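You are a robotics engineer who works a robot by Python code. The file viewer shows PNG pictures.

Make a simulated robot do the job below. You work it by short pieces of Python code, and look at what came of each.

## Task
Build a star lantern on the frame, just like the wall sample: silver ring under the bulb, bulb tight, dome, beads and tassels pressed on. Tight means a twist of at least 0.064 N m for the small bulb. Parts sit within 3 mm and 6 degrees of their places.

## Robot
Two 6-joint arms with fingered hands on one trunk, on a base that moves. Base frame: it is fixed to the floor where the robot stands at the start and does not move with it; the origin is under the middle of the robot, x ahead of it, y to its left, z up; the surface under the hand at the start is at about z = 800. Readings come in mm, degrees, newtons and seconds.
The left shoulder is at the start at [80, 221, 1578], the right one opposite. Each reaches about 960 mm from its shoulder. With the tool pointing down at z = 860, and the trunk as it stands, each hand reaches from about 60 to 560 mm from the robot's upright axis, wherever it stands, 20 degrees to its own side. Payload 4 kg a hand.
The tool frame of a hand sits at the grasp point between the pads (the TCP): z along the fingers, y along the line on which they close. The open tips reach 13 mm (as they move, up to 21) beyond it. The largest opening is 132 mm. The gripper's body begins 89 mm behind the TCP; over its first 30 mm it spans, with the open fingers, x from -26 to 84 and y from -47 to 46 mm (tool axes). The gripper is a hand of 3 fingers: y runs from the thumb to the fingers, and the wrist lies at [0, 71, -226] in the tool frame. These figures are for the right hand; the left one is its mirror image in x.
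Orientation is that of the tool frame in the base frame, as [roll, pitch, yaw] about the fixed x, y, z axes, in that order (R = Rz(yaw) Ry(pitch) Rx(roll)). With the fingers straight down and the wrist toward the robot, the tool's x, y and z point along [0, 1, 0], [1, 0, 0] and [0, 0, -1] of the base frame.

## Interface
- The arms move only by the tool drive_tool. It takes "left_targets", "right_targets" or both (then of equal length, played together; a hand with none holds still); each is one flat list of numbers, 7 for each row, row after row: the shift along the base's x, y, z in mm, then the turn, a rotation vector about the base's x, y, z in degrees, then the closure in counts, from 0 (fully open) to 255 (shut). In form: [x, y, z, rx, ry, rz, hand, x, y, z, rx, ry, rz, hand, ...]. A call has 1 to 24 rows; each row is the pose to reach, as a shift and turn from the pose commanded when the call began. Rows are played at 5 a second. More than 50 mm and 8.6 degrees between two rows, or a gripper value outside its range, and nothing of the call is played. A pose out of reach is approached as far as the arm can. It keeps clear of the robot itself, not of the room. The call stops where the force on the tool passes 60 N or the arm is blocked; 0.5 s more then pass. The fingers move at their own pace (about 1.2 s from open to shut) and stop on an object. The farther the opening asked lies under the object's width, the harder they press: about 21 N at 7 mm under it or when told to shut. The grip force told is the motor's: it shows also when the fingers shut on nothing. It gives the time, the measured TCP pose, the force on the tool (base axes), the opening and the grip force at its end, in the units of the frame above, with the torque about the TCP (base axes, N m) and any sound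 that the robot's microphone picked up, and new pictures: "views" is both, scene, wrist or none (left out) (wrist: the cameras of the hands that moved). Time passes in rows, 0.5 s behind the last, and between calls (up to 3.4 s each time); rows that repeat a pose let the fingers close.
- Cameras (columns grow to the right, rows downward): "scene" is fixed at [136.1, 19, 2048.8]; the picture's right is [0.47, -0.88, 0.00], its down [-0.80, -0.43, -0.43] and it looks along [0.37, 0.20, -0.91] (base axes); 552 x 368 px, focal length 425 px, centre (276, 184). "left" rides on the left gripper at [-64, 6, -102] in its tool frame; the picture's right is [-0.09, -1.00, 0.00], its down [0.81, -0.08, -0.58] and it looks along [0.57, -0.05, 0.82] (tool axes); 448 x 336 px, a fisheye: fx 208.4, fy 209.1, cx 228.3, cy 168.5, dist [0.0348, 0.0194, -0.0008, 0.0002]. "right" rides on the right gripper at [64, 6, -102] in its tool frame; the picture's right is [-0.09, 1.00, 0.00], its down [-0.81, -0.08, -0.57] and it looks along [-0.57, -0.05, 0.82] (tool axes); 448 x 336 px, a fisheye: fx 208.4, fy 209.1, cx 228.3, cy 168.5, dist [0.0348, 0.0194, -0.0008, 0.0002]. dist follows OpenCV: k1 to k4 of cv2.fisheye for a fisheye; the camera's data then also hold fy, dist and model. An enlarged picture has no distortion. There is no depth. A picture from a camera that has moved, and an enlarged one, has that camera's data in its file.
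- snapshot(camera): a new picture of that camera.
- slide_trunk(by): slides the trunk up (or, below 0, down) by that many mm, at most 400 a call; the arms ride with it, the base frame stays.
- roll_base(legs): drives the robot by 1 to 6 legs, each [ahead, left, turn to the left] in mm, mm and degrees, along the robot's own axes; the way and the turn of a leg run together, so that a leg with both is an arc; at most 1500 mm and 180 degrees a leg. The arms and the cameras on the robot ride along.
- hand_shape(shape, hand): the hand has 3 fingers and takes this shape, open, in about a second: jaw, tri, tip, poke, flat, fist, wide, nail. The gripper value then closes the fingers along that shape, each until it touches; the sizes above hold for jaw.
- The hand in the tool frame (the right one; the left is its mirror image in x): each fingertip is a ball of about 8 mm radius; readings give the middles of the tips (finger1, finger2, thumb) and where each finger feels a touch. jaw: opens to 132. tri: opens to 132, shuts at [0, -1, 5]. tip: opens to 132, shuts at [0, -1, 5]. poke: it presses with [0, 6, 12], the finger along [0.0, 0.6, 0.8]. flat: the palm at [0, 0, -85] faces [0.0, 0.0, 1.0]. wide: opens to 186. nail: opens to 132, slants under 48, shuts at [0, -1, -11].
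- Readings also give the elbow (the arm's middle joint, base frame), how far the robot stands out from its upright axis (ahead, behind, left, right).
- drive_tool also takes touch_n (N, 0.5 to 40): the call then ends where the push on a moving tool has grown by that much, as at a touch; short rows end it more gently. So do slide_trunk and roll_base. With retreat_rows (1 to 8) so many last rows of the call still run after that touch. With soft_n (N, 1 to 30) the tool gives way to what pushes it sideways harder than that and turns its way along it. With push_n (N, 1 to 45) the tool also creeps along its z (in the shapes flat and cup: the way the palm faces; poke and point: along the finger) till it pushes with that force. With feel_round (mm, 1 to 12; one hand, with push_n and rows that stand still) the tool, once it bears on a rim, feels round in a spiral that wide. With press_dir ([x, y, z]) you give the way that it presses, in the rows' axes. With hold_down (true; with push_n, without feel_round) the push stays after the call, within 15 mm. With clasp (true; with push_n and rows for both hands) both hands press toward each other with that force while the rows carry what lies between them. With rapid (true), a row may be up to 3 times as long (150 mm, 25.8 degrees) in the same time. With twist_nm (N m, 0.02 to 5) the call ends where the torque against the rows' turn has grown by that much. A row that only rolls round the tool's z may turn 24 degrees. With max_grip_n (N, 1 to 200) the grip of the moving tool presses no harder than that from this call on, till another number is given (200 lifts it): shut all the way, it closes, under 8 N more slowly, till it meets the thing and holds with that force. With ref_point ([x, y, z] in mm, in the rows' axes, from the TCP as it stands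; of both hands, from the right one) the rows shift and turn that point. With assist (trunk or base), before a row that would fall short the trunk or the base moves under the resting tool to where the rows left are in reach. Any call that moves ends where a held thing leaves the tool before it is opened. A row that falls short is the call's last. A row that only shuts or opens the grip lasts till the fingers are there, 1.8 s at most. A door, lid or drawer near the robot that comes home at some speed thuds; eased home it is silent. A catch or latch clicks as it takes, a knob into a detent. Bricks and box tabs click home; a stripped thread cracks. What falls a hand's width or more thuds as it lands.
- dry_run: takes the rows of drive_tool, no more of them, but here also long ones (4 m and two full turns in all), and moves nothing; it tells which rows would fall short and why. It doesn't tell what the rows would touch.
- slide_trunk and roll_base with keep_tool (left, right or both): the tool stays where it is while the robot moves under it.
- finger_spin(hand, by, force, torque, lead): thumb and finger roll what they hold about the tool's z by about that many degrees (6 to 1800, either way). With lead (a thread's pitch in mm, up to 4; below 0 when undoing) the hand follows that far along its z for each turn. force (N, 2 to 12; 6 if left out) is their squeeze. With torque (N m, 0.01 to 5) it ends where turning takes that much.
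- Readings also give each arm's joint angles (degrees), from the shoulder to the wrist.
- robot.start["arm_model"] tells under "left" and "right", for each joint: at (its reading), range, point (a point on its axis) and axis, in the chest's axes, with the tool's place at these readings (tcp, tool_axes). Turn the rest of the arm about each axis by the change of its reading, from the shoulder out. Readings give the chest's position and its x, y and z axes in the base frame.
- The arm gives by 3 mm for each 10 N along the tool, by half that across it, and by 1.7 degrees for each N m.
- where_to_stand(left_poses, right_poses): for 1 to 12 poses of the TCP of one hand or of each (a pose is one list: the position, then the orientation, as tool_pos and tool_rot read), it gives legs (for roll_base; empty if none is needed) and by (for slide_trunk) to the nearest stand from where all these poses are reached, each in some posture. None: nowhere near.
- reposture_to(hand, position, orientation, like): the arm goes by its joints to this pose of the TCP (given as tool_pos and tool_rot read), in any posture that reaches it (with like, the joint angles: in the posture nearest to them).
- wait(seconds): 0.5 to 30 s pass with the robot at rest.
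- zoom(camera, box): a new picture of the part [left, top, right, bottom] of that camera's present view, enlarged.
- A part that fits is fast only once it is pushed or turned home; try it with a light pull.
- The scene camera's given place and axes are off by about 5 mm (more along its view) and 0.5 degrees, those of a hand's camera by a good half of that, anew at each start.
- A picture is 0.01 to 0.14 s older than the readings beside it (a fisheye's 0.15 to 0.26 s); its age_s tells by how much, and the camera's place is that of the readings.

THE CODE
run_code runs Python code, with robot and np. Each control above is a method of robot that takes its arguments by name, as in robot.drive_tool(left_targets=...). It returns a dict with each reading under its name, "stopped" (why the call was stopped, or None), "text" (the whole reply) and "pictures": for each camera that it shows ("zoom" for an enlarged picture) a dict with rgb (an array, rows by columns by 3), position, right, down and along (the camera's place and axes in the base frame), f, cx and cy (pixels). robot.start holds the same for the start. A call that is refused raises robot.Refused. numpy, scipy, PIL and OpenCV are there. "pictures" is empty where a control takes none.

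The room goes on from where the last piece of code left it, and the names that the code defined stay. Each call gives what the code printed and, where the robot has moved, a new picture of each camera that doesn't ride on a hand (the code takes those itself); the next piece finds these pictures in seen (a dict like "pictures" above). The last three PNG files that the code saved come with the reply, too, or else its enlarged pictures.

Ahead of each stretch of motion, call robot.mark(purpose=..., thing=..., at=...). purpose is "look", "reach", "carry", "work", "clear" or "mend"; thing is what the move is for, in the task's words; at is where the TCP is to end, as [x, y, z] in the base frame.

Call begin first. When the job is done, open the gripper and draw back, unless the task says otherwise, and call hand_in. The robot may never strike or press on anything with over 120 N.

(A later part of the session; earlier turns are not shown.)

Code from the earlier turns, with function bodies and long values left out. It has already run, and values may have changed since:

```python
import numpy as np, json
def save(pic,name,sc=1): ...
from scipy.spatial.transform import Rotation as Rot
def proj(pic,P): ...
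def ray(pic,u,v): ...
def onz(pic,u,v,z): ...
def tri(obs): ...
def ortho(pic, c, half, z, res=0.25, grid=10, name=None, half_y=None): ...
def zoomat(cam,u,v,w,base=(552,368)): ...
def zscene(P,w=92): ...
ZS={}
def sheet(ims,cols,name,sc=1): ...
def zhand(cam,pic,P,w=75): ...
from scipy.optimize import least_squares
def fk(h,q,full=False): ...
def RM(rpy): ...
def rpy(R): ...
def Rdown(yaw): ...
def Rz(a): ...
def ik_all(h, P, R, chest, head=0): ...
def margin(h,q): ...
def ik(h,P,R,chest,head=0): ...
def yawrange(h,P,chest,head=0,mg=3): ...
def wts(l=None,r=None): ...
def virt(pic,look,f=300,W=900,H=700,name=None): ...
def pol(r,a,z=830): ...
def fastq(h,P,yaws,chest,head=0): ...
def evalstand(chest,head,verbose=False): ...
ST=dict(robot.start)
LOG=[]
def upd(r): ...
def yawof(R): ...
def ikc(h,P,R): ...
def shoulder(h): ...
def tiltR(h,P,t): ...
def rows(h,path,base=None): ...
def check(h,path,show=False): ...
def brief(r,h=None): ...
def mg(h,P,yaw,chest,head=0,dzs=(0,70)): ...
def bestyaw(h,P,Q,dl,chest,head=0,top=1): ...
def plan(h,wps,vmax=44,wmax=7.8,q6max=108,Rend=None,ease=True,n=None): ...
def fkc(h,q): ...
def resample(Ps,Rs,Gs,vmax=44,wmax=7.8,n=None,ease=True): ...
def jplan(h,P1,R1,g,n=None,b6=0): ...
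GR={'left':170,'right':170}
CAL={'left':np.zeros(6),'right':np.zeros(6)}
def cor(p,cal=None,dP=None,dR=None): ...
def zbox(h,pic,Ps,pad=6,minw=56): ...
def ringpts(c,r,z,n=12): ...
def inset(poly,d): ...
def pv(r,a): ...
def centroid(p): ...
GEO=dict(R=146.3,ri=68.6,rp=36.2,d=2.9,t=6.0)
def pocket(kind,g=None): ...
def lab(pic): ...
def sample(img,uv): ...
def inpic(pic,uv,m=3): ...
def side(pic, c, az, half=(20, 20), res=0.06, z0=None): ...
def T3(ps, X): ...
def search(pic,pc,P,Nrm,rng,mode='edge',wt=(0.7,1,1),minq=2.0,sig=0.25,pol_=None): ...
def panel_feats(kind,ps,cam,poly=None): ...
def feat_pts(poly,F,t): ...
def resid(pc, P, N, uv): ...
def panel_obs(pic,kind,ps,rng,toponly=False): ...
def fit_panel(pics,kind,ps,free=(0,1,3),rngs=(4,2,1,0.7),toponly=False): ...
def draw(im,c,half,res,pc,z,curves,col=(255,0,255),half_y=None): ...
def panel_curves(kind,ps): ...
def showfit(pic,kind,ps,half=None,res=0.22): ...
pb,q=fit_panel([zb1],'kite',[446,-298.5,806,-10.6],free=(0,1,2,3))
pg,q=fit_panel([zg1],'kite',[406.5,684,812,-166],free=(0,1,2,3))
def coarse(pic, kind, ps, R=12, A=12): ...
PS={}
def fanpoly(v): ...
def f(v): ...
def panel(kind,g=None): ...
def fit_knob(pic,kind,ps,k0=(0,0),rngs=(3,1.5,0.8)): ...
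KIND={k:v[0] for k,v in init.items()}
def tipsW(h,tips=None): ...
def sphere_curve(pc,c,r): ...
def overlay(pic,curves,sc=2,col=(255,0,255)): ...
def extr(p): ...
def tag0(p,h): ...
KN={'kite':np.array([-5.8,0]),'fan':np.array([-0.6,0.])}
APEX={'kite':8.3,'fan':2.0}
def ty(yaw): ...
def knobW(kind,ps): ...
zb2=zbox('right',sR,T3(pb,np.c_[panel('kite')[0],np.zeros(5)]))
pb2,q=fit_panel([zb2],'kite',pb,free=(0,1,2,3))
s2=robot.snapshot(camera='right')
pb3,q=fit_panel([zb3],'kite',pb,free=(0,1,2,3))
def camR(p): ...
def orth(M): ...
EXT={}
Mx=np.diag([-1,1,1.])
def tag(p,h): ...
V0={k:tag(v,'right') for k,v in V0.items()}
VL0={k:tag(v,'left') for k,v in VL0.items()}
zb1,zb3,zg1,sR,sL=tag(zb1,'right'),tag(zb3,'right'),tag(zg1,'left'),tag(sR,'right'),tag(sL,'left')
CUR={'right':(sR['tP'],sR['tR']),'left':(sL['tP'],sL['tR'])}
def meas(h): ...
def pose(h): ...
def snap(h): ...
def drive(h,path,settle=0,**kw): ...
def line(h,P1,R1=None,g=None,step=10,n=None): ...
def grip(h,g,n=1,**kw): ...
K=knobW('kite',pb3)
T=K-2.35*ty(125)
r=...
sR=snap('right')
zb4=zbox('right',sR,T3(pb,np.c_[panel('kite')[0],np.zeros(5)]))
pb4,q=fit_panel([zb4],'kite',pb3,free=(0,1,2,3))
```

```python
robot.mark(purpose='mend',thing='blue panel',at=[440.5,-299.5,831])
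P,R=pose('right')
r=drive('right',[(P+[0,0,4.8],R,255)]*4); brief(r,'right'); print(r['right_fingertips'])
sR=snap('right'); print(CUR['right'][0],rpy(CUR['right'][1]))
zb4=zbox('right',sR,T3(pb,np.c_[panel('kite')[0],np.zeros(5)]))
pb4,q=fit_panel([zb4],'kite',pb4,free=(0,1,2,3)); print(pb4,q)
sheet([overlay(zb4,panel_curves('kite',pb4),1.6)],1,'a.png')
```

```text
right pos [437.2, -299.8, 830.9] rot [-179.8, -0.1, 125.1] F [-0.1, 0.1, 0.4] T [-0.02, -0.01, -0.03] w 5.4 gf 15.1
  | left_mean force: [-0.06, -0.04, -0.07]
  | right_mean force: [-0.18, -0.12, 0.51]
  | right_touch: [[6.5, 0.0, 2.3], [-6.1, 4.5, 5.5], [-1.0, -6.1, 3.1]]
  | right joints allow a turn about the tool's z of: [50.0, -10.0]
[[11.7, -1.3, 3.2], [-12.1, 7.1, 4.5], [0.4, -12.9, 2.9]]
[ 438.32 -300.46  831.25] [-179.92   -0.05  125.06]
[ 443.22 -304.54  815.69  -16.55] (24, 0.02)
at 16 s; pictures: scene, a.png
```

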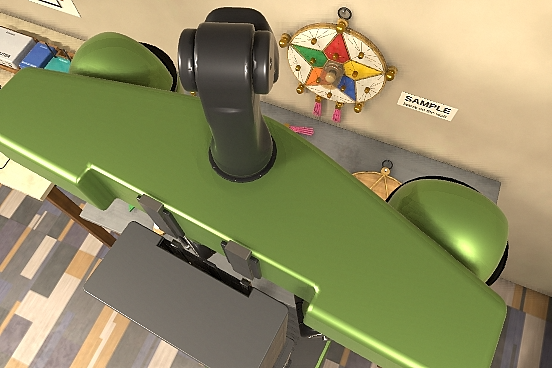

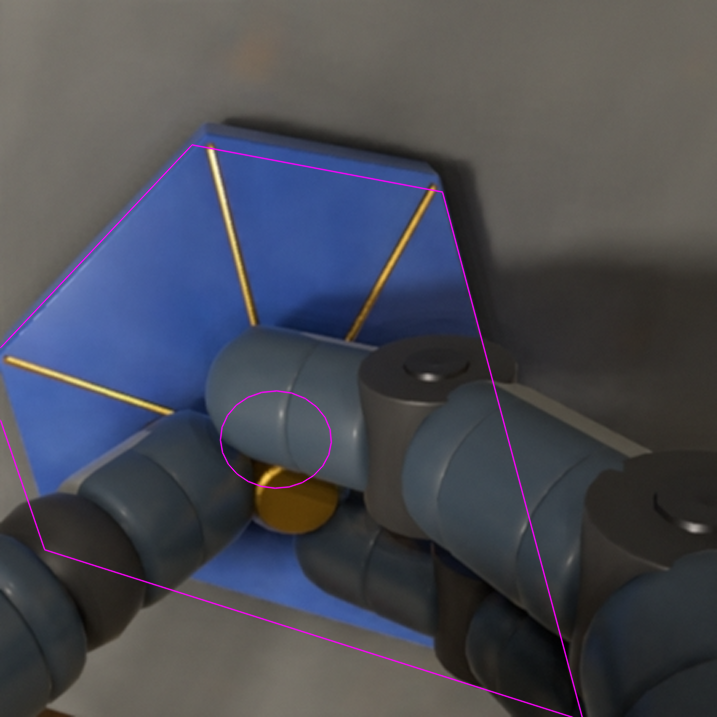

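```python
def line_feats(kind):
    poly=panel(kind)[0]; A=np.r_[KN[kind],APEX[kind]]; us=np.linspace(0.28,0.88,9)
    V=np.repeat(np.c_[poly,np.zeros(len(poly))],len(us),0); U=np.tile(us,len(poly))[:,None]
    X=A+(V-A)*U+[0,0,0.2]; d=(V-A); d/=np.linalg.norm(d,axis=1)[:,None]
    N=np.c_[-d[:,1],d[:,0],0*d[:,0]]; N/=np.linalg.norm(N,axis=1)[:,None]
    return X,N,d
def resid(pc,P,N,uv,Tn=None):
    Tn=np.cross(N,[0,0,1.]) if Tn is None else Tn
    u0=proj(pc,P); un=proj(pc,P+0.5*N)-u0; ut=proj(pc,P+0.5*Tn)-u0
    nn=np.stack([-ut[:,1],ut[:,0]],1); nn/=np.linalg.norm(nn,axis=1)[:,None]
    return ((uv-u0)*nn).sum(1)/((un*nn).sum(1)*2)
def Rof(ps): return T3([0,0,0,*ps[3:]],np.eye(3)).T
def line_obs(pic,kind,ps,rng):
    pc=cor(pic); X,N,d=line_feats(kind); R=Rof(ps)
    off,ok,uv,prof,s=search(pic,pc,T3(ps,X),N@R.T,rng,mode='line',minq=6)
    return X[ok],N[ok],d[ok],uv[ok]
def panel_res(pc,kind,q,F,uv,LO):
    out=[]; R=Rof(q)
    if len(F):
        X,N=feat_pts(panel(kind)[0],F,GEO['t']); out.append(resid(pc,T3(q,X),N@R.T,uv,np.cross(N,[0,0,1.])@R.T))
    if LO is not None and len(LO[0]): out.append(resid(pc,T3(q,LO[0]),LO[1]@R.T,LO[3],LO[2]@R.T))
    return np.concatenate(out) if out else np.zeros(0)
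def fit_panel(pics,kind,ps,free=(0,1,3),rngs=(4,2,1,0.7),toponly=False,lines=True,prior=None):
    ps=np.array(ps,float); free=list(free)
    if max(free)>3 and len(ps)==4: ps=np.r_[ps,0,0]
    for rng in rngs:
        ob=[(cor(p),)+panel_obs(p,kind,ps,rng,toponly)+(line_obs(p,kind,ps,rng) if lines else None,) for p in pics]
        def f(v):
            q=ps.copy(); q[free]=v
            o=[panel_res(pc,kind,q,F,uv,LO) for pc,F,uv,LO in ob]
            if prior is not None: o.append(prior(q))
            return np.concatenate(o)
        s=least_squares(f,ps[free],loss='cauchy',f_scale=max(0.15,rng/6)); ps[free]=s.x
    r=f(s.x); return ps,(len(r),int((np.abs(r)<0.3).sum()),round(float(np.median(np.abs(r))),2))
def panel_curves(kind,ps):
    p=panel(kind)[0]; p3=np.c_[p,np.zeros(len(p))]; A=np.r_[KN[kind],APEX[kind]]
    k=ringpts(KN[kind],5,KTOP[kind],24); k=np.r_[k,k[:1]]
    return [T3(ps,np.r_[p3,p3[:1]]),T3(ps,k)]+[T3(ps,[A+(v-A)*0.2,A+(v-A)*0.5]) for v in p3]
KTOP={'kite':21.5,'fan':17}
for z,p in((zb1,pb),(zb3,pb3)): print(fit_panel([z],'kite',p,free=range(6)))
pb4,q=fit_panel([zb4],'kite',[443,-303,809,-16],free=range(6),rngs=(5,4,3,2,1,0.7)); print(pb4,q)
robot.mark(purpose='reach',thing='green panel',at=[406,682,831])
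r=upd(robot.hand_shape(shape='tip',hand='left')); GR['left']=0; print(r['left_fingertips'],r['left_grip_width']); brief(r)
sR=snap('right'); zb5=zbox('right',sR,T3(pb,np.c_[panel('kite')[0],np.zeros(5)]))
pb5,q=fit_panel([zb5],'kite',pb4,free=range(6),rngs=(3,2,1,0.7)); print(pb5,q)
sL=snap('left')
sheet([overlay(zb5,panel_curves('kite',pb5),1.6),overlay(sL,[],1.6)],2,'a.png')
```

```text
(array([ 448.46, -297.54,  806.78,  -10.31,    0.1 ,   -0.8 ]), (122, 122, 0.05))
(array([ 448.36, -299.53,  806.39,  -10.36,    0.2 ,   -0.29]), (101, 99, 0.04))
[ 444.02 -306.66  806.12  -18.79   -5.04    5.54] (55, 46, 0.08)
[[-11.9, 72.9, 6.1], [12.3, 72.9, 5.8], [-0.4, -73.0, 5.9]] 131.6
left pos [420.9, 686.5, 944.3] rot [179.8, 0.0, 34.9] F [0.4, -0.1, -0.2] T [0.02, 0.02, 0.03] w 131.6 gf 0.2
right pos [437.2, -299.7, 831.0] rot [-179.8, -0.1, 125.1] F [-0.9, -0.4, 1.2] T [0.01, 0.03, -0.01] w 5.0 gf 14.8
  | right_touch: [-, [-7.3, 5.1, 4.4], [2.2, -6.3, 2.8]]
[ 444.38 -305.71  806.35  -18.85   -5.12    5.32] (54, 44, 0.09)
at 17 s; pictures: scene, a.png
```

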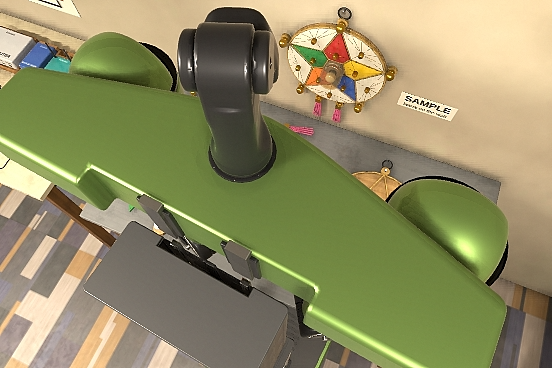

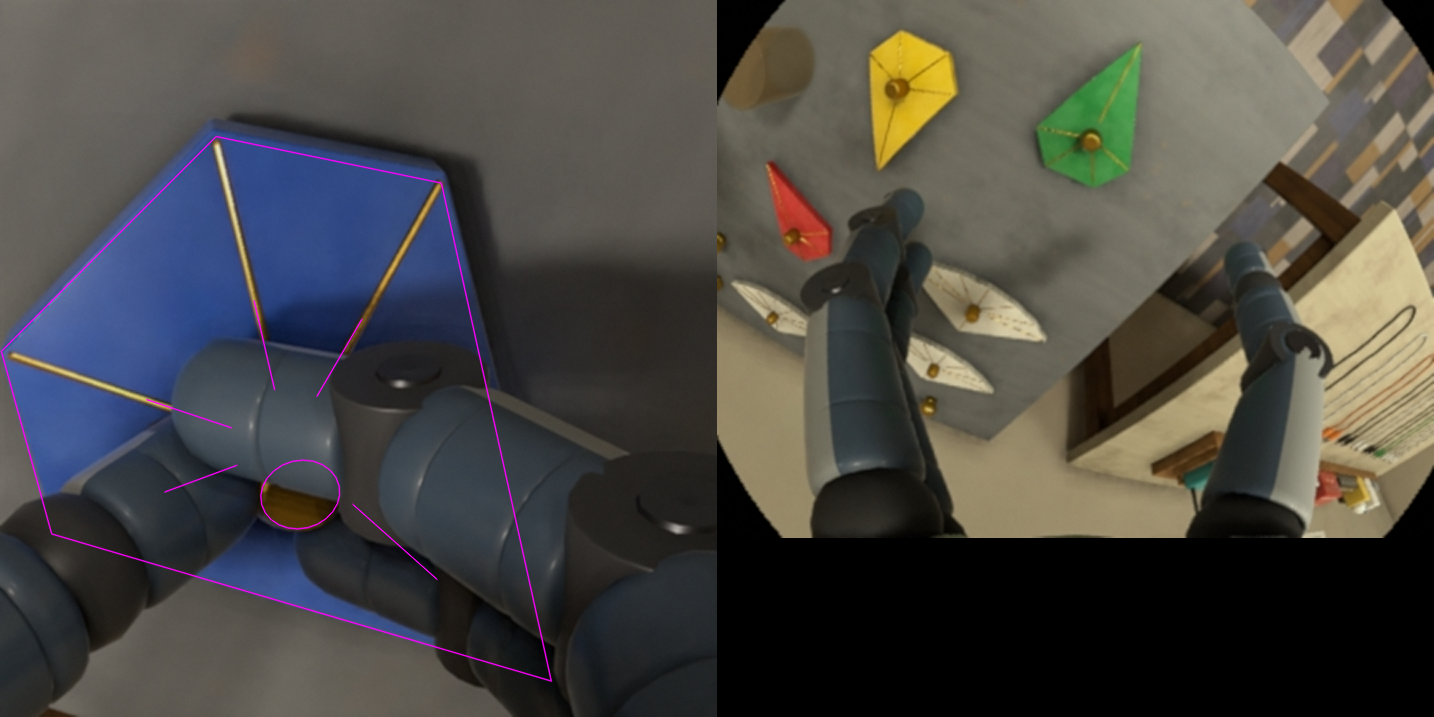

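```python
robot.mark(purpose='mend',thing='blue panel',at=[438,-300,831])
r=grip('right',190,3); brief(r,'right'); print(r['right_fingertips'])
sL=snap('left'); zg1=zbox('left',sL,T3(pg,np.c_[panel('kite')[0],np.zeros(5)]))
pg,q=fit_panel([zg1],'kite',pg,free=(0,1,2,3)); print(pg,q,CUR['left'][0])
K=knobW('kite',pg); T=K-1.5*ty(35)
robot.mark(purpose='reach',thing='green panel',at=[T[0],T[1],831])
p=plan('left',[(T[0],T[1],862,35,190)],vmax=22); print(check('left',p))
r=drive('left',p,settle=2); brief(r,'left'); print(r['left_fingertips'])
sL=snap('left'); zg2=zbox('left',sL,T3(pg,np.c_[panel('kite')[0],np.zeros(5)]))
pg2,q=fit_panel([zg2],'kite',pg,free=(0,1,2,3)); print(pg2,q,CUR['left'][0])
sR=snap('right'); zb5=zbox('right',sR,T3(pb,np.c_[panel('kite')[0],np.zeros(5)]))
pb5,q=fit_panel([zb5],'kite',[444.4,-305.7,806.5,-18.8],free=(0,1,2,3)); print(pb5,q)
sheet([overlay(zg2,panel_curves('kite',pg2),1.6),overlay(zb5,panel_curves('kite',pb5),1.6)],2,'a.png')
```

```text
right pos [437.3, -299.8, 830.8] rot [-179.8, -0.1, 125.1] F [-0.3, -0.1, -0.6] T [-0.01, 0.03, -0.03] w 33.5 gf 0.1
  | left_mean force: [-0.15, -0.24, 0.07]
  | right_mean force: [-0.04, -0.06, 0.07]
  | right joints allow a turn about the tool's z of: [50.0, -10.0]
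[[11.3, 25.0, 5.4], [-10.9, 23.9, 5.2], [0.5, -26.7, 4.4]]
[ 400.31  680.67  813.83 -166.04] (133, 128, 0.08) [419.35 686.12 945.33]
n=5 margin=28.9 maxdq=3.3 maxtilt=0
left pos [404.6, 683.7, 861.8] rot [179.8, 0.0, 34.9] F [0.1, -0.1, -1.3] T [-0.01, 0.03, 0.0] w 33.2 gf 0.1
  | left_mean force: [0.13, 0.37, -0.35]
  | right_mean force: [-0.41, 0.19, 0.2]
  | left joints allow a turn about the tool's z of: [40.0, -70.0]
[[-12.2, 23.6, 3.6], [12.8, 22.9, 3.6], [0.3, -22.3, 3.2]]
[ 402.33  681.94  812.11 -166.16] (121, 105, 0.09) [405.4  684.3  861.16]
numpy/_core/fromnumeric.py:3860: RuntimeWarning: Mean of empty slice.
  return _methods._mean(a, axis=axis, dtype=dtype,
numpy/_core/_methods.py:144: RuntimeWarning: invalid value encountered in scalar divide
  ret = ret.dtype.type(ret / rcount)
[ 408.5  -283.14  950.37  -16.66] (0, 0, nan)
at 21 s; pictures: scene, a.png
```

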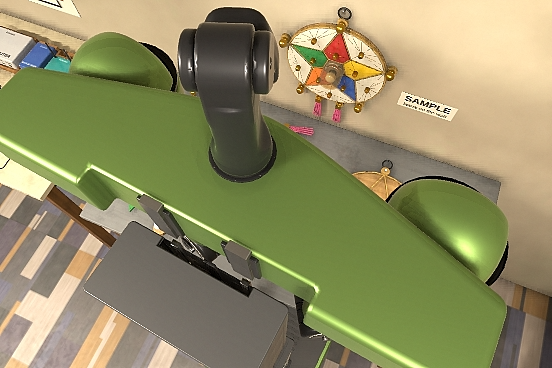

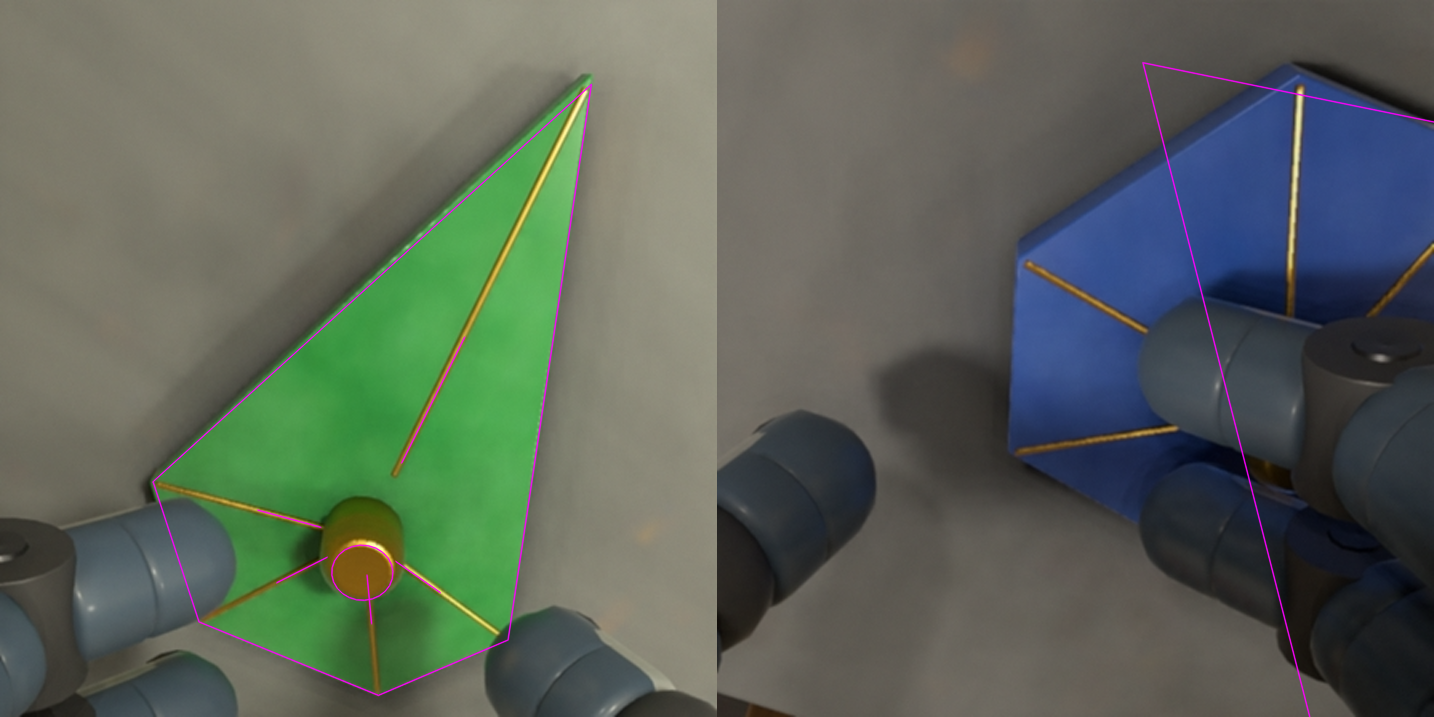

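```python
P,R=pose('right')
robot.mark(purpose='mend',thing='blue panel',at=[P[0],P[1],860])
r=drive('right',line('right',P+[0,0,29],step=8),settle=2); brief(r,'right')
sR=snap('right'); c=P+30*ty(125)
zb5=zbox('right',sR,ringpts(c,70,807))
sheet([overlay(zb5,[],1.5),ortho(cor(zb5),c,80,807,res=0.24)],2,'a.png')
```

```text
right pos [438.7, -300.3, 861.1] rot [-179.8, -0.1, 125.1] F [-0.1, -0.7, 0.0] T [0.03, 0.01, 0.0] w 33.4 gf 0.0
  | left_mean force: [0.17, -0.5, 0.31]
  | right_mean force: [0.02, 0.35, 0.57]
  | right joints allow a turn about the tool's z of: [40.0, -10.0]
at 22 s; pictures: scene, a.png
```

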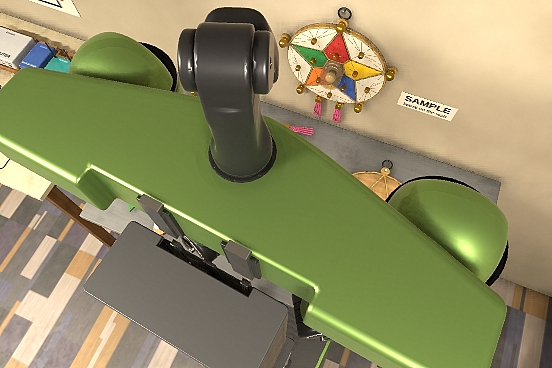

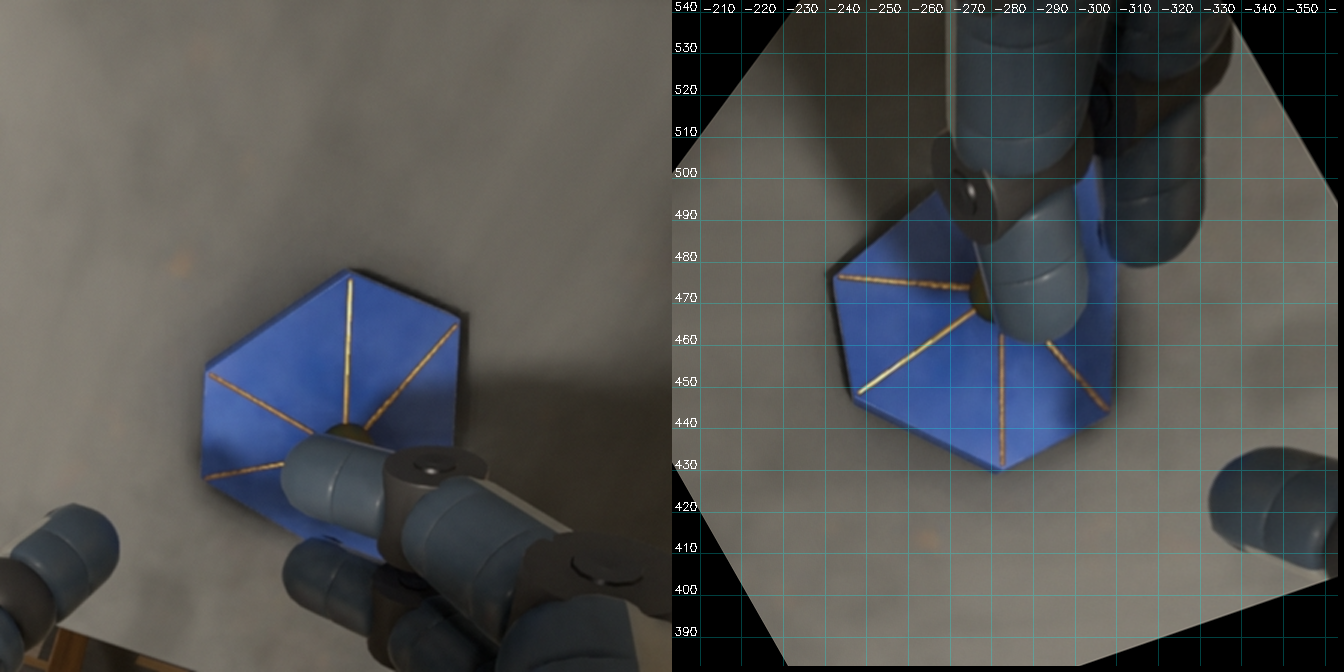

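```python
CAL['right']=np.array([0,-1.4,-1.0,0,0,0]); CAL['left']=np.array([1.3,-0.1,3.2,0,0,0])
def ppts(kind,ps): p=panel(kind)[0]; return T3(ps,np.c_[p,np.zeros(len(p))])
def intool(h,P): P0,R=pose(h); return R.T@(np.array(P)-P0)
pb5,q=fit_panel([zb5],'kite',[478,-283,807.5,-26],free=(0,1,2,3)); print(pb5,q)
pg2,q=fit_panel([zg2],'kite',pg2,free=(0,1,2,3)); print(pg2,q)
K=knobW('kite',pg2); T=K-2.5*ty(35); T[2]=pg2[2]+22.0; print(T)
robot.mark(purpose='reach',thing='green panel',at=T.tolist())
r=drive('left',line('left',T,Rdown(35),g=205,step=8),settle=1,touch_n=3); brief(r,'left'); print(r['left_fingertips'])
sL=snap('left'); zg3=zbox('left',sL,ppts('kite',pg2))
pg3,q=fit_panel([zg3],'kite',pg2,free=(0,1,2,3)); print(pg3,q,CUR['left'][0],'knob in tool',intool('left',knobW('kite',pg3)))
zt=zbox('left',sL,tipsW('left'),pad=22)
sheet([overlay(zt,panel_curves('kite',pg3)+[sphere_curve(cor(zt),c,7.5) for c in tipsW('left')],1.8)],1,'a.png')
```

```text
[ 473.1  -283.15  808.68  -26.41] (79, 79, 0.07)
[ 403.35  682.75  808.91 -166.16] (121, 105, 0.09)
[407.55 686.19 830.91]
left pos [407.9, 685.2, 830.5] rot [-179.7, 0.0, 35.0] F [0.1, 0.4, -0.5] T [0.01, -0.01, -0.02] w 24.9 gf 0.0
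  | left joints allow a turn about the tool's z of: [40.0, -80.0]
[[-11.5, 21.0, 5.7], [12.3, 20.9, 6.1], [0.0, -22.5, 3.4]]
[ 402.69  684.    808.21 -166.02] (82, 68, 0.07) [406.72 686.02 831.2 ] knob in tool [ 0.94  1.48 14.69]
at 24 s; pictures: scene, a.png
```

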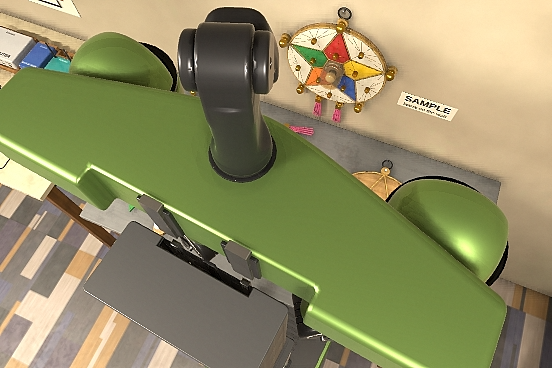

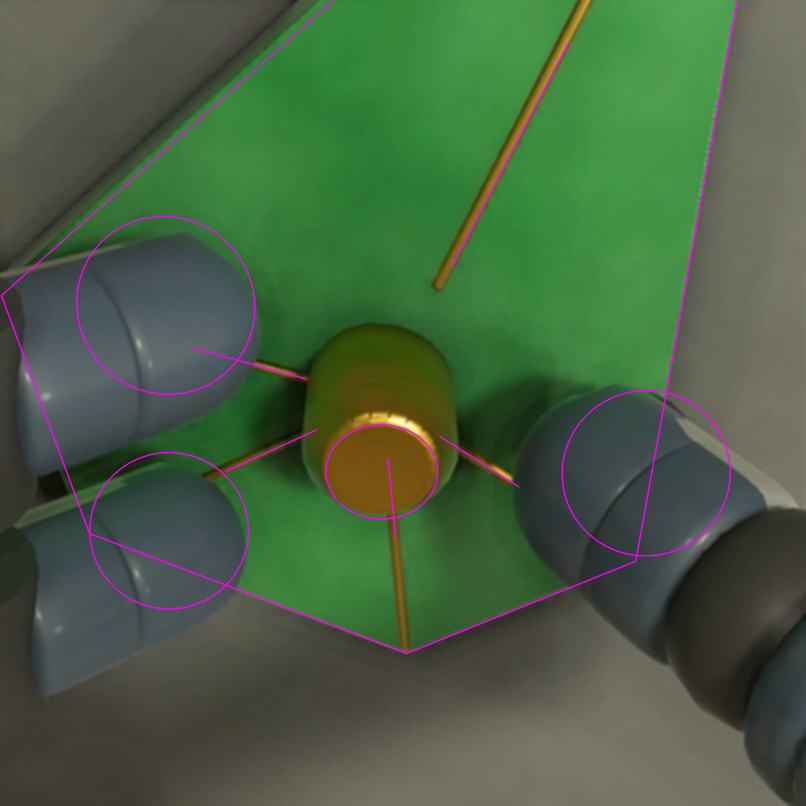

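```python
r=grip('left',255,3,max_grip_n=6); brief(r,'left'); print(r['left_fingertips'],r['t'])
sL=snap('left'); zg3=zbox('left',sL,ppts('kite',pg2))
pg4,q=fit_panel([zg3],'kite',pg3,free=range(6),rngs=(3,2,1,.7)); print(pg4,q,CUR['left'][0],'knob in tool',intool('left',knobW('kite',pg4)))
zt=zbox('left',sL,tipsW('left'),pad=22)
sheet([overlay(zt,panel_curves('kite',pg4),1.5)],1,'a.png')
```

```text
left pos [408.3, 685.1, 830.4] rot [-179.7, 0.0, 35.0] F [-0.3, -0.1, -1.0] T [0.02, 0.02, 0.02] w 2.5 gf 4.1
  | left_mean force: [-0.06, -0.03, 0.15]
  | left_touch: [[-7.0, 6.0, 5.6], [5.7, 5.6, 4.6], [0.9, -4.0, 4.1]]
  | right_mean force: [0.04, -0.06, -0.03]
  | left joints allow a turn about the tool's z of: [40.0, -80.0]
[[-12.1, 10.7, 6.5], [11.3, 8.2, 5.2], [-0.1, -11.3, 4.2]] 25.3
[ 404.73  683.11  809.62 -166.32    2.56    2.77] (73, 68, 0.08) [407.13 685.9  831.2 ] knob in tool [ 1.93  3.6  13.5 ]
at 25 s; pictures: scene, a.png
```

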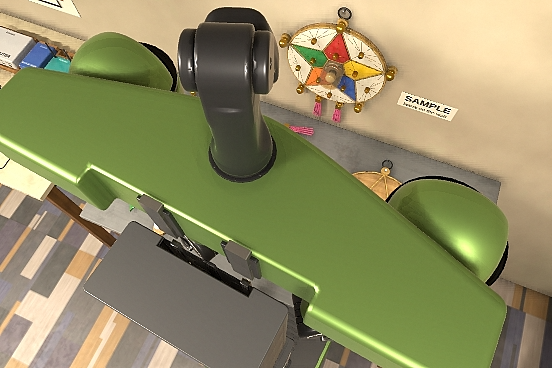

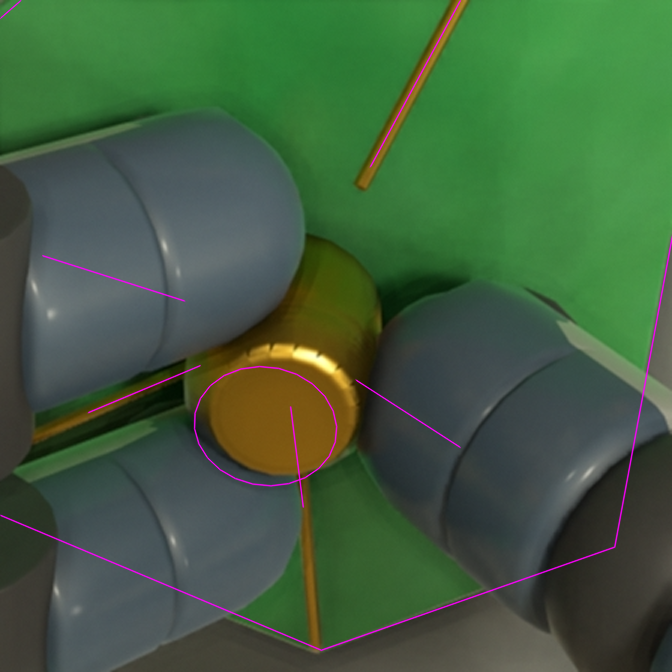

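```python
np.set_printoptions(precision=2)
MOD={k:dict(kind=KIND[k],kn=KN[KIND[k]].copy(),apex=APEX[KIND[k]],ktop=KTOP[KIND[k]],rt=5.0,lz=0.2) for k in KIND}
def mfe(m):
    poly=panel(m['kind'])[0]; A=np.r_[m['kn'],m['apex']]; us=np.linspace(0.28,0.88,9)
    V=np.repeat(np.c_[poly,np.zeros(len(poly))],len(us),0); U=np.tile(us,len(poly))[:,None]
    X=A+(V-A)*U+[0,0,m['lz']]; d=(V-A); d/=np.linalg.norm(d,axis=1)[:,None]
    N=np.c_[-d[:,1],d[:,0],0*d[:,0]]; N/=np.linalg.norm(N,axis=1)[:,None]
    a=np.linspace(0,2*np.pi,28,endpoint=False); Nk=np.c_[np.cos(a),np.sin(a),0*a]
    return (X,N,d),(np.r_[m['kn'],m['ktop']]+m['rt']*Nk,Nk,np.cross(Nk,[0,0,1.]))
def pobs(pic,m,ps,rng):
    pc=cor(pic); R=Rof(ps); F,uv=panel_obs(pic,m['kind'],ps,rng); L,Kt=mfe(m)
    _,ok1,uv1,_,_=search(pic,pc,T3(ps,L[0]),L[1]@R.T,rng,mode='line',minq=6)
    _,ok2,uv2,_,_=search(pic,pc,T3(ps,Kt[0]),Kt[1]@R.T,min(rng,1.5),minq=4,sig=0.12)
    return dict(pic=pic,F=F,uv=uv,ok1=ok1,uv1=uv1[ok1],ok2=ok2,uv2=uv2[ok2])
def pres(o,m,q,pc=None,split=False):
    pc=pc or cor(o['pic']); R=Rof(q); L,Kt=mfe(m); out=[np.zeros(0)]*3
    if len(o['F']):
        X,N=feat_pts(panel(m['kind'])[0],o['F'],GEO['t']); out[0]=resid(pc,T3(q,X),N@R.T,o['uv'],np.cross(N,[0,0,1.])@R.T)
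    for j,(E,ok,uv) in enumerate(((L,o['ok1'],o['uv1']),(Kt,o['ok2'],o['uv2']))):
        if ok.any(): out[j+1]=resid(pc,T3(q,E[0][ok]),E[1][ok]@R.T,uv,E[2][ok]@R.T)
    return out if split else np.concatenate(out)
def fitp(pics,name,ps,free=(0,1,2,3),rngs=(4,2,1,0.7),prior=None):
    m=MOD[name]; ps=np.array(ps,float); free=list(free)
    if max(free)>3 and len(ps)==4: ps=np.r_[ps,0,0]
    for rng in rngs:
        ob=[pobs(p,m,ps,rng) for p in pics]; pcs=[cor(p) for p in pics]; p0=ps.copy()
        def f(v):
            q=ps.copy(); q[free]=v; o=[pres(x,m,q,pc) for x,pc in zip(ob,pcs)]+[(q-p0)*0.02]
            if prior is not None: o.append(prior(q))
            return np.concatenate(o)
        s=least_squares(f,ps[free],loss='cauchy',f_scale=max(0.15,rng/6)); ps[free]=s.x
    sp=[np.concatenate(x) for x in zip(*[pres(x,m,ps,split=True) for x in ob])]
    return ps,' '.join('%d/%d'%((np.abs(r)<0.25).sum(),len(r)) for r in sp)
def pcurves(name,ps):
    m=MOD[name]; p=panel(m['kind'])[0]; p3=np.c_[p,np.zeros(len(p))]; A=np.r_[m['kn'],m['apex']]
    k=ringpts(m['kn'],m['rt'],m['ktop'],24); k=np.r_[k,k[:1]]
    return [T3(ps,np.r_[p3,p3[:1]]),T3(ps,k)]+[T3(ps,[A+(v-A)*0.2,A+(v-A)*0.5]) for v in p3]
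def refine_model(name,views,keys=('kx','ky','apex','ktop','rt'),upd_=True):
    m=dict(MOD[name]); poses=[np.array(p[:4],float) for _,p in views]
    def mk(v):
        mm=dict(m); d=dict(zip(keys,v)); mm['kn']=np.array([d.get('kx',m['kn'][0]),d.get('ky',m['kn'][1])])
        for k in('apex','ktop','rt','lz'): mm[k]=d.get(k,m[k])
        return mm
    for rng in(1.5,1,0.7):
        ob=[pobs(z,m,p,rng) for (z,_),p in zip(views,poses)]; nk=len(keys)
        v0=np.r_[[{'kx':m['kn'][0],'ky':m['kn'][1]}.get(k,m.get(k)) for k in keys],np.concatenate(poses)]
        f=lambda v:np.concatenate([pres(o,mk(v[:nk]),v[nk+4*j:nk+4*j+4]) for j,o in enumerate(ob)]+[(v-v0)*0.02])
        s=least_squares(f,v0,loss='cauchy',f_scale=0.15); m=mk(s.x[:nk]); poses=list(s.x[nk:].reshape(-1,4))
    if upd_: MOD[name]=m
    return m,poses,float(np.median(np.abs(s.fun)))
print(refine_model('blue',[(zb1,pb),(zb3,pb3),(zb5,pb5),(ZS['blue'],PS['blue'])]))
print(refine_model('green',[(zg1,pg),(zg2,pg2),(ZS['green'],PS['green'])]))
pg4,q=fitp([zg3,zt],'green',pg3,free=range(6),rngs=(3,2,1,.7)); print(pg4,q)
print('knob axis at tip height in tool',intool('left',T3(pg4,[[*MOD['green']['kn'],18]])[0]))
sheet([overlay(zt,pcurves('green',pg4),1.5),overlay(zg3,pcurves('green',pg4),1.5)],2,'a.png')
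```

```text
({'kind': 'kite', 'kn': array([-5.58,  0.01]), 'apex': np.float64(8.334846032573854), 'ktop': np.float64(20.92155905255865), 'rt': np.float64(5.223945944637125), 'lz': 0.2}, [array([ 447.26, -298.35,  807.81,  -10.4 ]), array([ 447.19, -300.38,  807.22,  -10.44]), array([ 473.11, -283.17,  808.56,  -26.42]), array([ 458.23, -311.45,  810.71,  -10.76])], 0.06164725876770533)
({'kind': 'kite', 'kn': array([-5.36,  0.18]), 'apex': np.float64(8.907398377047318), 'ktop': np.float64(21.37860792783345), 'rt': np.float64(5.2272786211999716), 'lz': 0.2}, [array([ 401.44,  681.58,  810.47, -166.  ]), array([ 403.35,  682.72,  808.98, -166.16]), array([ 416.13,  675.94,  798.6 , -165.85])], 0.06651467687386357)
[ 404.33  683.07  809.47 -167.04    1.24   -0.06] 55/63 20/30 56/56
knob axis at tip height in tool [0.74 3.21 3.7 ]
at 25 s; pictures: a.png
```

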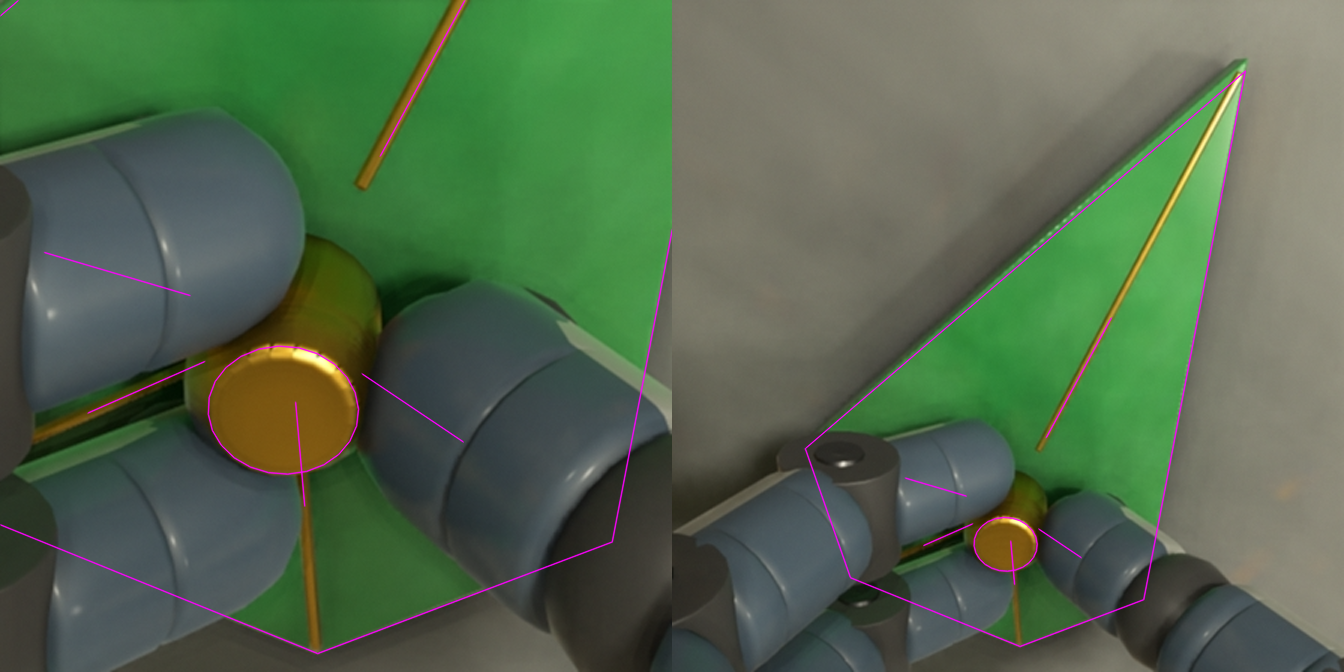

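```python
FR=dict(x=683.5,y=-5.,th=6.9,zr=818.,zf=811.)
ANG=dict(red=0,green=72,orange=144,blue=-144,yellow=-72,f3=36,f4=108,f1=180,f2=-108,f5=-36)
def target(name,z=None):
    a=FR['th']+ANG[name]; r=panel(KIND[name])[1]; p=np.array([FR['x'],FR['y']])+pv(r,a)
    return np.array([p[0],p[1],FR['zf']+GEO['t'] if z is None else z,a])
HOLD={}
def sethold(h,ps):
    P,R=pose(h); HOLD[h]=(R.T@(np.array(ps[:3])-P),R.T@Rof(ps))
def heldps(h,P=None,R=None):
    if P is None: P,R=pose(h)
    o,M=HOLD[h]; Rw=R@M; th=yawof(Rw); rv=np.degrees(Rot.from_matrix(Rw@Rz(th).T).as_rotvec())
    th+=rv[2]; rv=np.degrees(Rot.from_matrix(Rw@Rz(th).T).as_rotvec())
    return np.r_[P+R@o,th,rv[:2]]
def toolfor(h,tg,level=True):
    o,M=HOLD[h]; R=Rz(tg[3])@M.T
    if not level: R=Rdown(yawof(R))
    return np.array(tg[:3])-R@o,R
sethold('left',pg4)
Pt,Rt=toolfor('left',target('green'),level=False); print(Pt,rpy(Rt))
P,R=pose('left'); yt=yawof(Rt)
robot.mark(purpose='carry',thing='green panel',at=Pt.tolist())
p=plan('left',[(P[0],P[1],P[2]+25,35,255),(P[0]+45,P[1]-80,935,20,255),(Pt[0]-30,Pt[1]+90,935,yt+12,255),(Pt[0],Pt[1],905,yt,255)],vmax=42); print(check('left',p))
r=drive('left',p,settle=2); brief(r,'left')
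sL=snap('left'); print(CUR['left'][0],rpy(CUR['left'][1]))
zh=zbox('left',sL,ppts('kite',heldps('left')))
ph,q=fitp([zh],'green',heldps('left'),free=range(6),rngs=(3,2,1,.7)); print(heldps('left'),ph,q)
sheet([overlay(sL,[],2),overlay(zh,pcurves('green',ph),1.5)],2,'a.png')
```

```text
[698.88  61.9  839.72] [180.     0.   -79.03]
n=20 margin=16.6 maxdq=12.3 maxtilt=0
left pos [445.4, 619.6, 932.9] rot [-179.6, 0.1, 22.8] F [0.5, 0.0, -0.4] T [0.01, 0.0, 0.04] w 3.2 gf 4.1
  | left_touch: [[-6.8, 5.7, 5.0], [6.2, 5.0, 4.9], [-0.3, -5.0, 4.0]]
  | left hand out of reach, approached as far as the arm can: row 4 (row 4: the arm would meet the robot's body; short by 5.0 mm and 1.0 degrees)
  | left joints allow a turn about the tool's z of: [30.0, -50.0]
[445.68 620.05 932.62] [-179.64    0.2    22.69]
[ 442.23  617.9   910.9  -179.39    1.22   -0.02] [ 442.28  617.83  911.29 -179.92    1.37   -0.29] 42/51 10/17 28/28
at 27 s; pictures: scene, a.png
```

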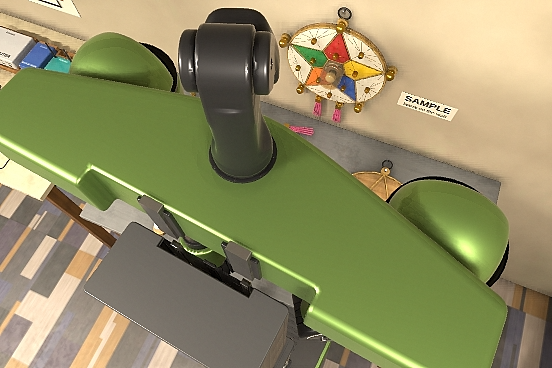

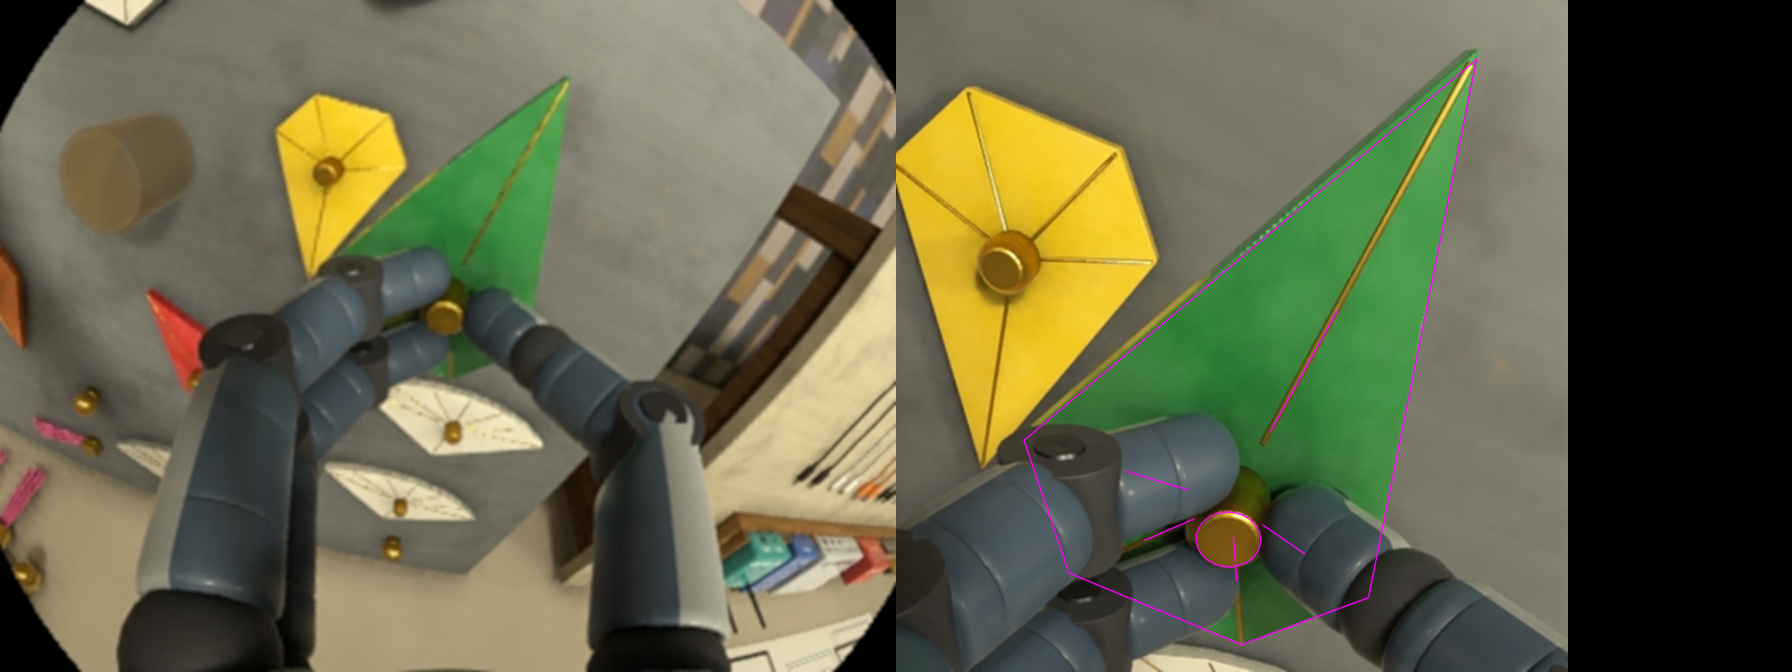

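```python
print(ST['left_joint angles'],ST['left_elbow'])
def dry(h,path):
    out=[]; base=pose(h)
    rr=rows(h,path)
    if len(path)>24:
        idx=np.unique(np.round(np.linspace(0,len(path)-1,24)).astype(int)); rr=np.array(rr).reshape(-1,7)[idx].ravel().tolist()
    t=robot.dry_run(**{h+'_targets':rr})['text']; ok='every row is in reach' in t
    return ok,t.split('\n')[0]
def drive(h,path,settle=0,test=True,**kw):
    if test and np.linalg.norm(path[-1][0]-pose(h)[0])>40:
        ok,t=dry(h,path)
        if not ok: raise RuntimeError(t)
    path=list(path)+[path[-1]]*settle; r=None
    while path:
        if len(path)<=24: part,path=path,[]
        else:
            k=len(path)//2; part,path=path[:k],path[k:]
        r=upd(robot.drive_tool(**{h+'_targets':rows(h,part)},**kw)); GR[h]=float(np.clip(round(part[-1][2]),0,255))
        if 'out of reach' in r['text'] and not r['stopped']: r['stopped']='fell short'
        if r['stopped'] or 'push_n' in kw or 'soft_n' in kw: CUR[h]=meas(h)
        else: CUR[h]=(np.array(part[-1][0],float),part[-1][1])
        if r['stopped']: break
    return r
for wp in ([(560,600,930,5,255),(680,380,930,-35,255),(Pt[0],Pt[1],905,yt,255)],[(520,590,925,15,255),(640,350,925,-20,255),(Pt[0],Pt[1],905,yt,255)]):
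    p=plan('left',wp,vmax=42); print(check('left',p,True),dry('left',p))
```

```text
[56.5, -25.4, 0.0, 125.4, -33.7, -77.3, -122.9] [285.6, 265.6, 1134.4]
[470.22 619.1  931.96] yaw 19 tilt 0 g 255 [  51.5   -22.9     0.    123.44  -34.19  -78.91 -121.88]
[510.78 613.69 930.85] yaw 14 tilt 0 g 255 [  44.39  -20.12    0.    121.3   -34.57  -80.26 -121.09]
[550.38 603.51 930.06] yaw 7 tilt 0 g 255 [  37.88  -17.56    0.    119.25  -34.41  -80.62 -121.56]
[583.42 585.25 930.  ] yaw -1 tilt 0 g 255 [  31.78  -16.18    0.    118.15  -33.8   -80.07 -122.97]
[610.79 554.91 930.  ] yaw -8 tilt 0 g 255 [  24.54  -15.76    0.    117.83  -33.83  -80.32 -122.79]
[632.62 520.3  930.  ] yaw -14 tilt 0 g 255 [  17.13  -15.5     0.    117.63  -34.19  -81.06 -121.8 ]
[650.51 483.48 930.  ] yaw -19 tilt 0 g 255 [   9.73  -15.08    0.    117.29  -34.66  -82.02 -120.53]
[664.95 445.17 930.  ] yaw -25 tilt 0 g 255 [   2.44  -14.43    0.    116.75  -35.1   -82.99 -119.3 ]
[675.69 405.67 930.  ] yaw -31 tilt 0 g 255 [  -4.68  -13.64    0.    116.09  -35.44  -83.8  -118.33]
[681.69 365.19 929.91] yaw -37 tilt 0 g 255 [ -11.64  -12.91    0.    115.45  -35.58  -84.22 -117.84]
[685.94 324.47 928.84] yaw -44 tilt 0 g 255 [ -18.29  -11.75    0.    114.26  -35.65  -84.36 -117.5 ]
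[689.61 283.74 926.74] yaw -50 tilt 0 g 255 [ -24.46  -10.02    0.    112.34  -35.67  -84.23 -117.29]
[692.68 243.01 923.79] yaw -56 tilt 0 g 255 [ -30.07   -7.79    0.    109.74  -35.6   -83.76 -117.23]
[695.15 202.29 920.2 ] yaw -61 tilt 0 g 255 [ -35.12   -5.14    0.    106.52  -35.46  -82.92 -117.34]
[696.99 161.59 916.12] yaw -67 tilt 0 g 255 [ -39.63   -2.13    0.    102.69  -35.25  -81.71 -117.58]
[698.22 120.89 911.71] yaw -72 tilt 0 g 255 [ -43.64    1.21    0.     98.26  -34.98  -80.11 -117.91]
[698.81  80.2  907.1 ] yaw -77 tilt 0 g 255 [ -47.21    4.86    0.     93.22  -34.69  -78.14 -118.27]
[698.88  61.9  905.  ] yaw -79 tilt nan g 255 [ -48.68    6.6     0.     90.74  -34.56  -77.12 -118.43]
n=18 margin=23.6 maxdq=7.4 maxtilt=0 (False, "left hand would fall short: row 1, 2, 3, 4, 5, 6, 7, 8, 9, 10, 11, 12, 13, 14, 15, 16, 17, 18 (row 1: the arm would meet the robot's body; short by 21.0 mm and 3.0 degrees; another posture of the arm reaches the last pose; with assist the robot looks for a place from which the rows are in reach)")
[468.47 613.75 929.87] yaw 21 tilt 0 g 255 [  50.8   -23.56    0.    123.53  -34.91  -79.54 -119.91]
[505.11 599.24 925.74] yaw 17 tilt 0 g 255 [  42.39  -21.86    0.    121.69  -36.33  -82.18 -115.99]
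[536.35 575.15 925.  ] yaw 12 tilt 0 g 255 [  33.93  -21.19    0.    121.1   -37.21  -84.33 -113.26]
[560.63 543.84 925.  ] yaw 7 tilt 0 g 255 [  25.24  -21.19    0.    121.11  -38.04  -86.62 -110.33]
[580.39 509.45 925.  ] yaw 2 tilt 0 g 255 [  16.46  -21.09    0.    121.04  -38.8   -89.12 -107.25]
[597.13 473.49 925.  ] yaw -2 tilt 0 g 255 [   7.77  -20.58    0.    120.69  -39.41  -91.68 -104.33]
[611.74 436.6  925.  ] yaw -7 tilt 0 g 255 [  -0.61  -19.57    0.    119.96  -39.86  -94.08 -101.83]
[624.77 399.13 925.  ] yaw -12 tilt 0 g 255 [  -8.49  -18.04    0.    118.81  -40.14  -96.06 -100.02]
[636.65 361.28 925.  ] yaw -18 tilt 0 g 255 [-15.71 -16.08   0.   117.26 -40.28 -97.3  -99.14]
[647.82 323.21 924.75] yaw -25 tilt 0 g 255 [-22.15 -13.75   0.   115.31 -40.26 -97.52 -99.38]
[658.58 285.04 923.61] yaw -32 tilt 0 g 255 [ -27.79  -11.1     0.    112.79  -40.09  -96.77 -100.42]
[668.64 246.9  921.66] yaw -39 tilt 0 g 255 [ -32.65   -8.23    0.    109.8   -39.76  -95.11 -102.14]
[677.42 210.17 919.14] yaw -46 tilt 0 g 255 [ -36.71   -5.36    0.    106.56  -39.24  -92.72 -104.37]
[684.79 174.91 916.24] yaw -54 tilt 0 g 255 [ -40.12   -2.55    0.    103.16  -38.54  -89.78 -107.  ]
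[690.7  140.91 913.1 ] yaw -61 tilt 0 g 255 [ -43.03    0.18    0.     99.65  -37.64  -86.43 -109.96]
[695.13 107.99 909.83] yaw -68 tilt 0 g 255 [ -45.54    2.84    0.     96.07  -36.55  -82.78 -113.21]
[698.06  76.01 906.5 ] yaw -76 tilt 0 g 255 [ -47.76    5.44    0.     92.41  -35.23  -78.91 -116.74]
[698.88  61.9  905.  ] yaw -79 tilt 0 g 255 [ -48.68    6.6     0.     90.74  -34.56  -77.12 -118.43]
n=18 margin=17.5 maxdq=8.8 maxtilt=0 (False, "left hand would fall short: row 1, 2, 3, 4, 5, 6, 7, 8, 9, 10, 11, 12, 13, 14, 15, 16, 17, 18 (row 1: the arm would meet the robot's body; short by 22.0 mm and 2.0 degrees; another posture of the arm reaches the last pose; with assist the robot looks for a place from which the rows are in reach)")
at 27 s; pictures: scene
```

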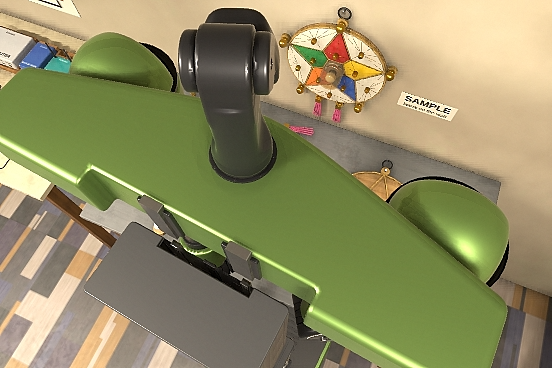

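```python
import re
def firstfail(h,path):
    t=robot.dry_run(**{h+'_targets':rows(h,path)})['text']
    if 'every row is in reach' in t: return None,''
    m=re.search(r'\(row (\d+): ([^;]*);',t); return int(m.group(1)),m.group(2)
LIM={}
for h in('left','right'):
    q0=ikc(h,*pose(h))
    for q1 in(90,75,60,45,30,15,0,-15,-30,-45):
        qs=[]; a=q0.copy(); a[1]=10; a[3]=95; a[5]=-80; qs.append(a.copy())
        for u in np.linspace(0,1,5)[1:]: b=a.copy(); b[0]=a[0]+(q1-a[0])*u; qs.append(b)
        q2s=np.arange(0,-46,-3.)
        for q2 in q2s: b=qs[4].copy(); b[1]=q2; b[3]=min(100-q2,140); qs.append(b)
        k,why=firstfail(h,[(*fkc(h,q),GR[h]) for q in qs])
        print(h,q1,None if k is None else (q2s[k-6] if k>5 else ('early',k)),why)
```

```text
left 90 None 
left 75 None 
left 60 -30.0 the arm would meet the robot's body
left 45 -24.0 the arm would meet the robot's body
left 30 -24.0 the arm would meet the robot's body
left 15 -30.0 the arm would meet the robot's body
left 0 None 
left -15 None 
left -30 None 
left -45 None 
right 90 None 
right 75 None 
right 60 -30.0 the arm would meet the robot's body
right 45 -24.0 the arm would meet the robot's body
right 30 -24.0 the arm would meet the robot's body
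right 15 -27.0 the arm would meet the robot's body
right 0 None 
right -15 None 
right -30 None 
right -45 None
at 27 s; pictures: scene
```

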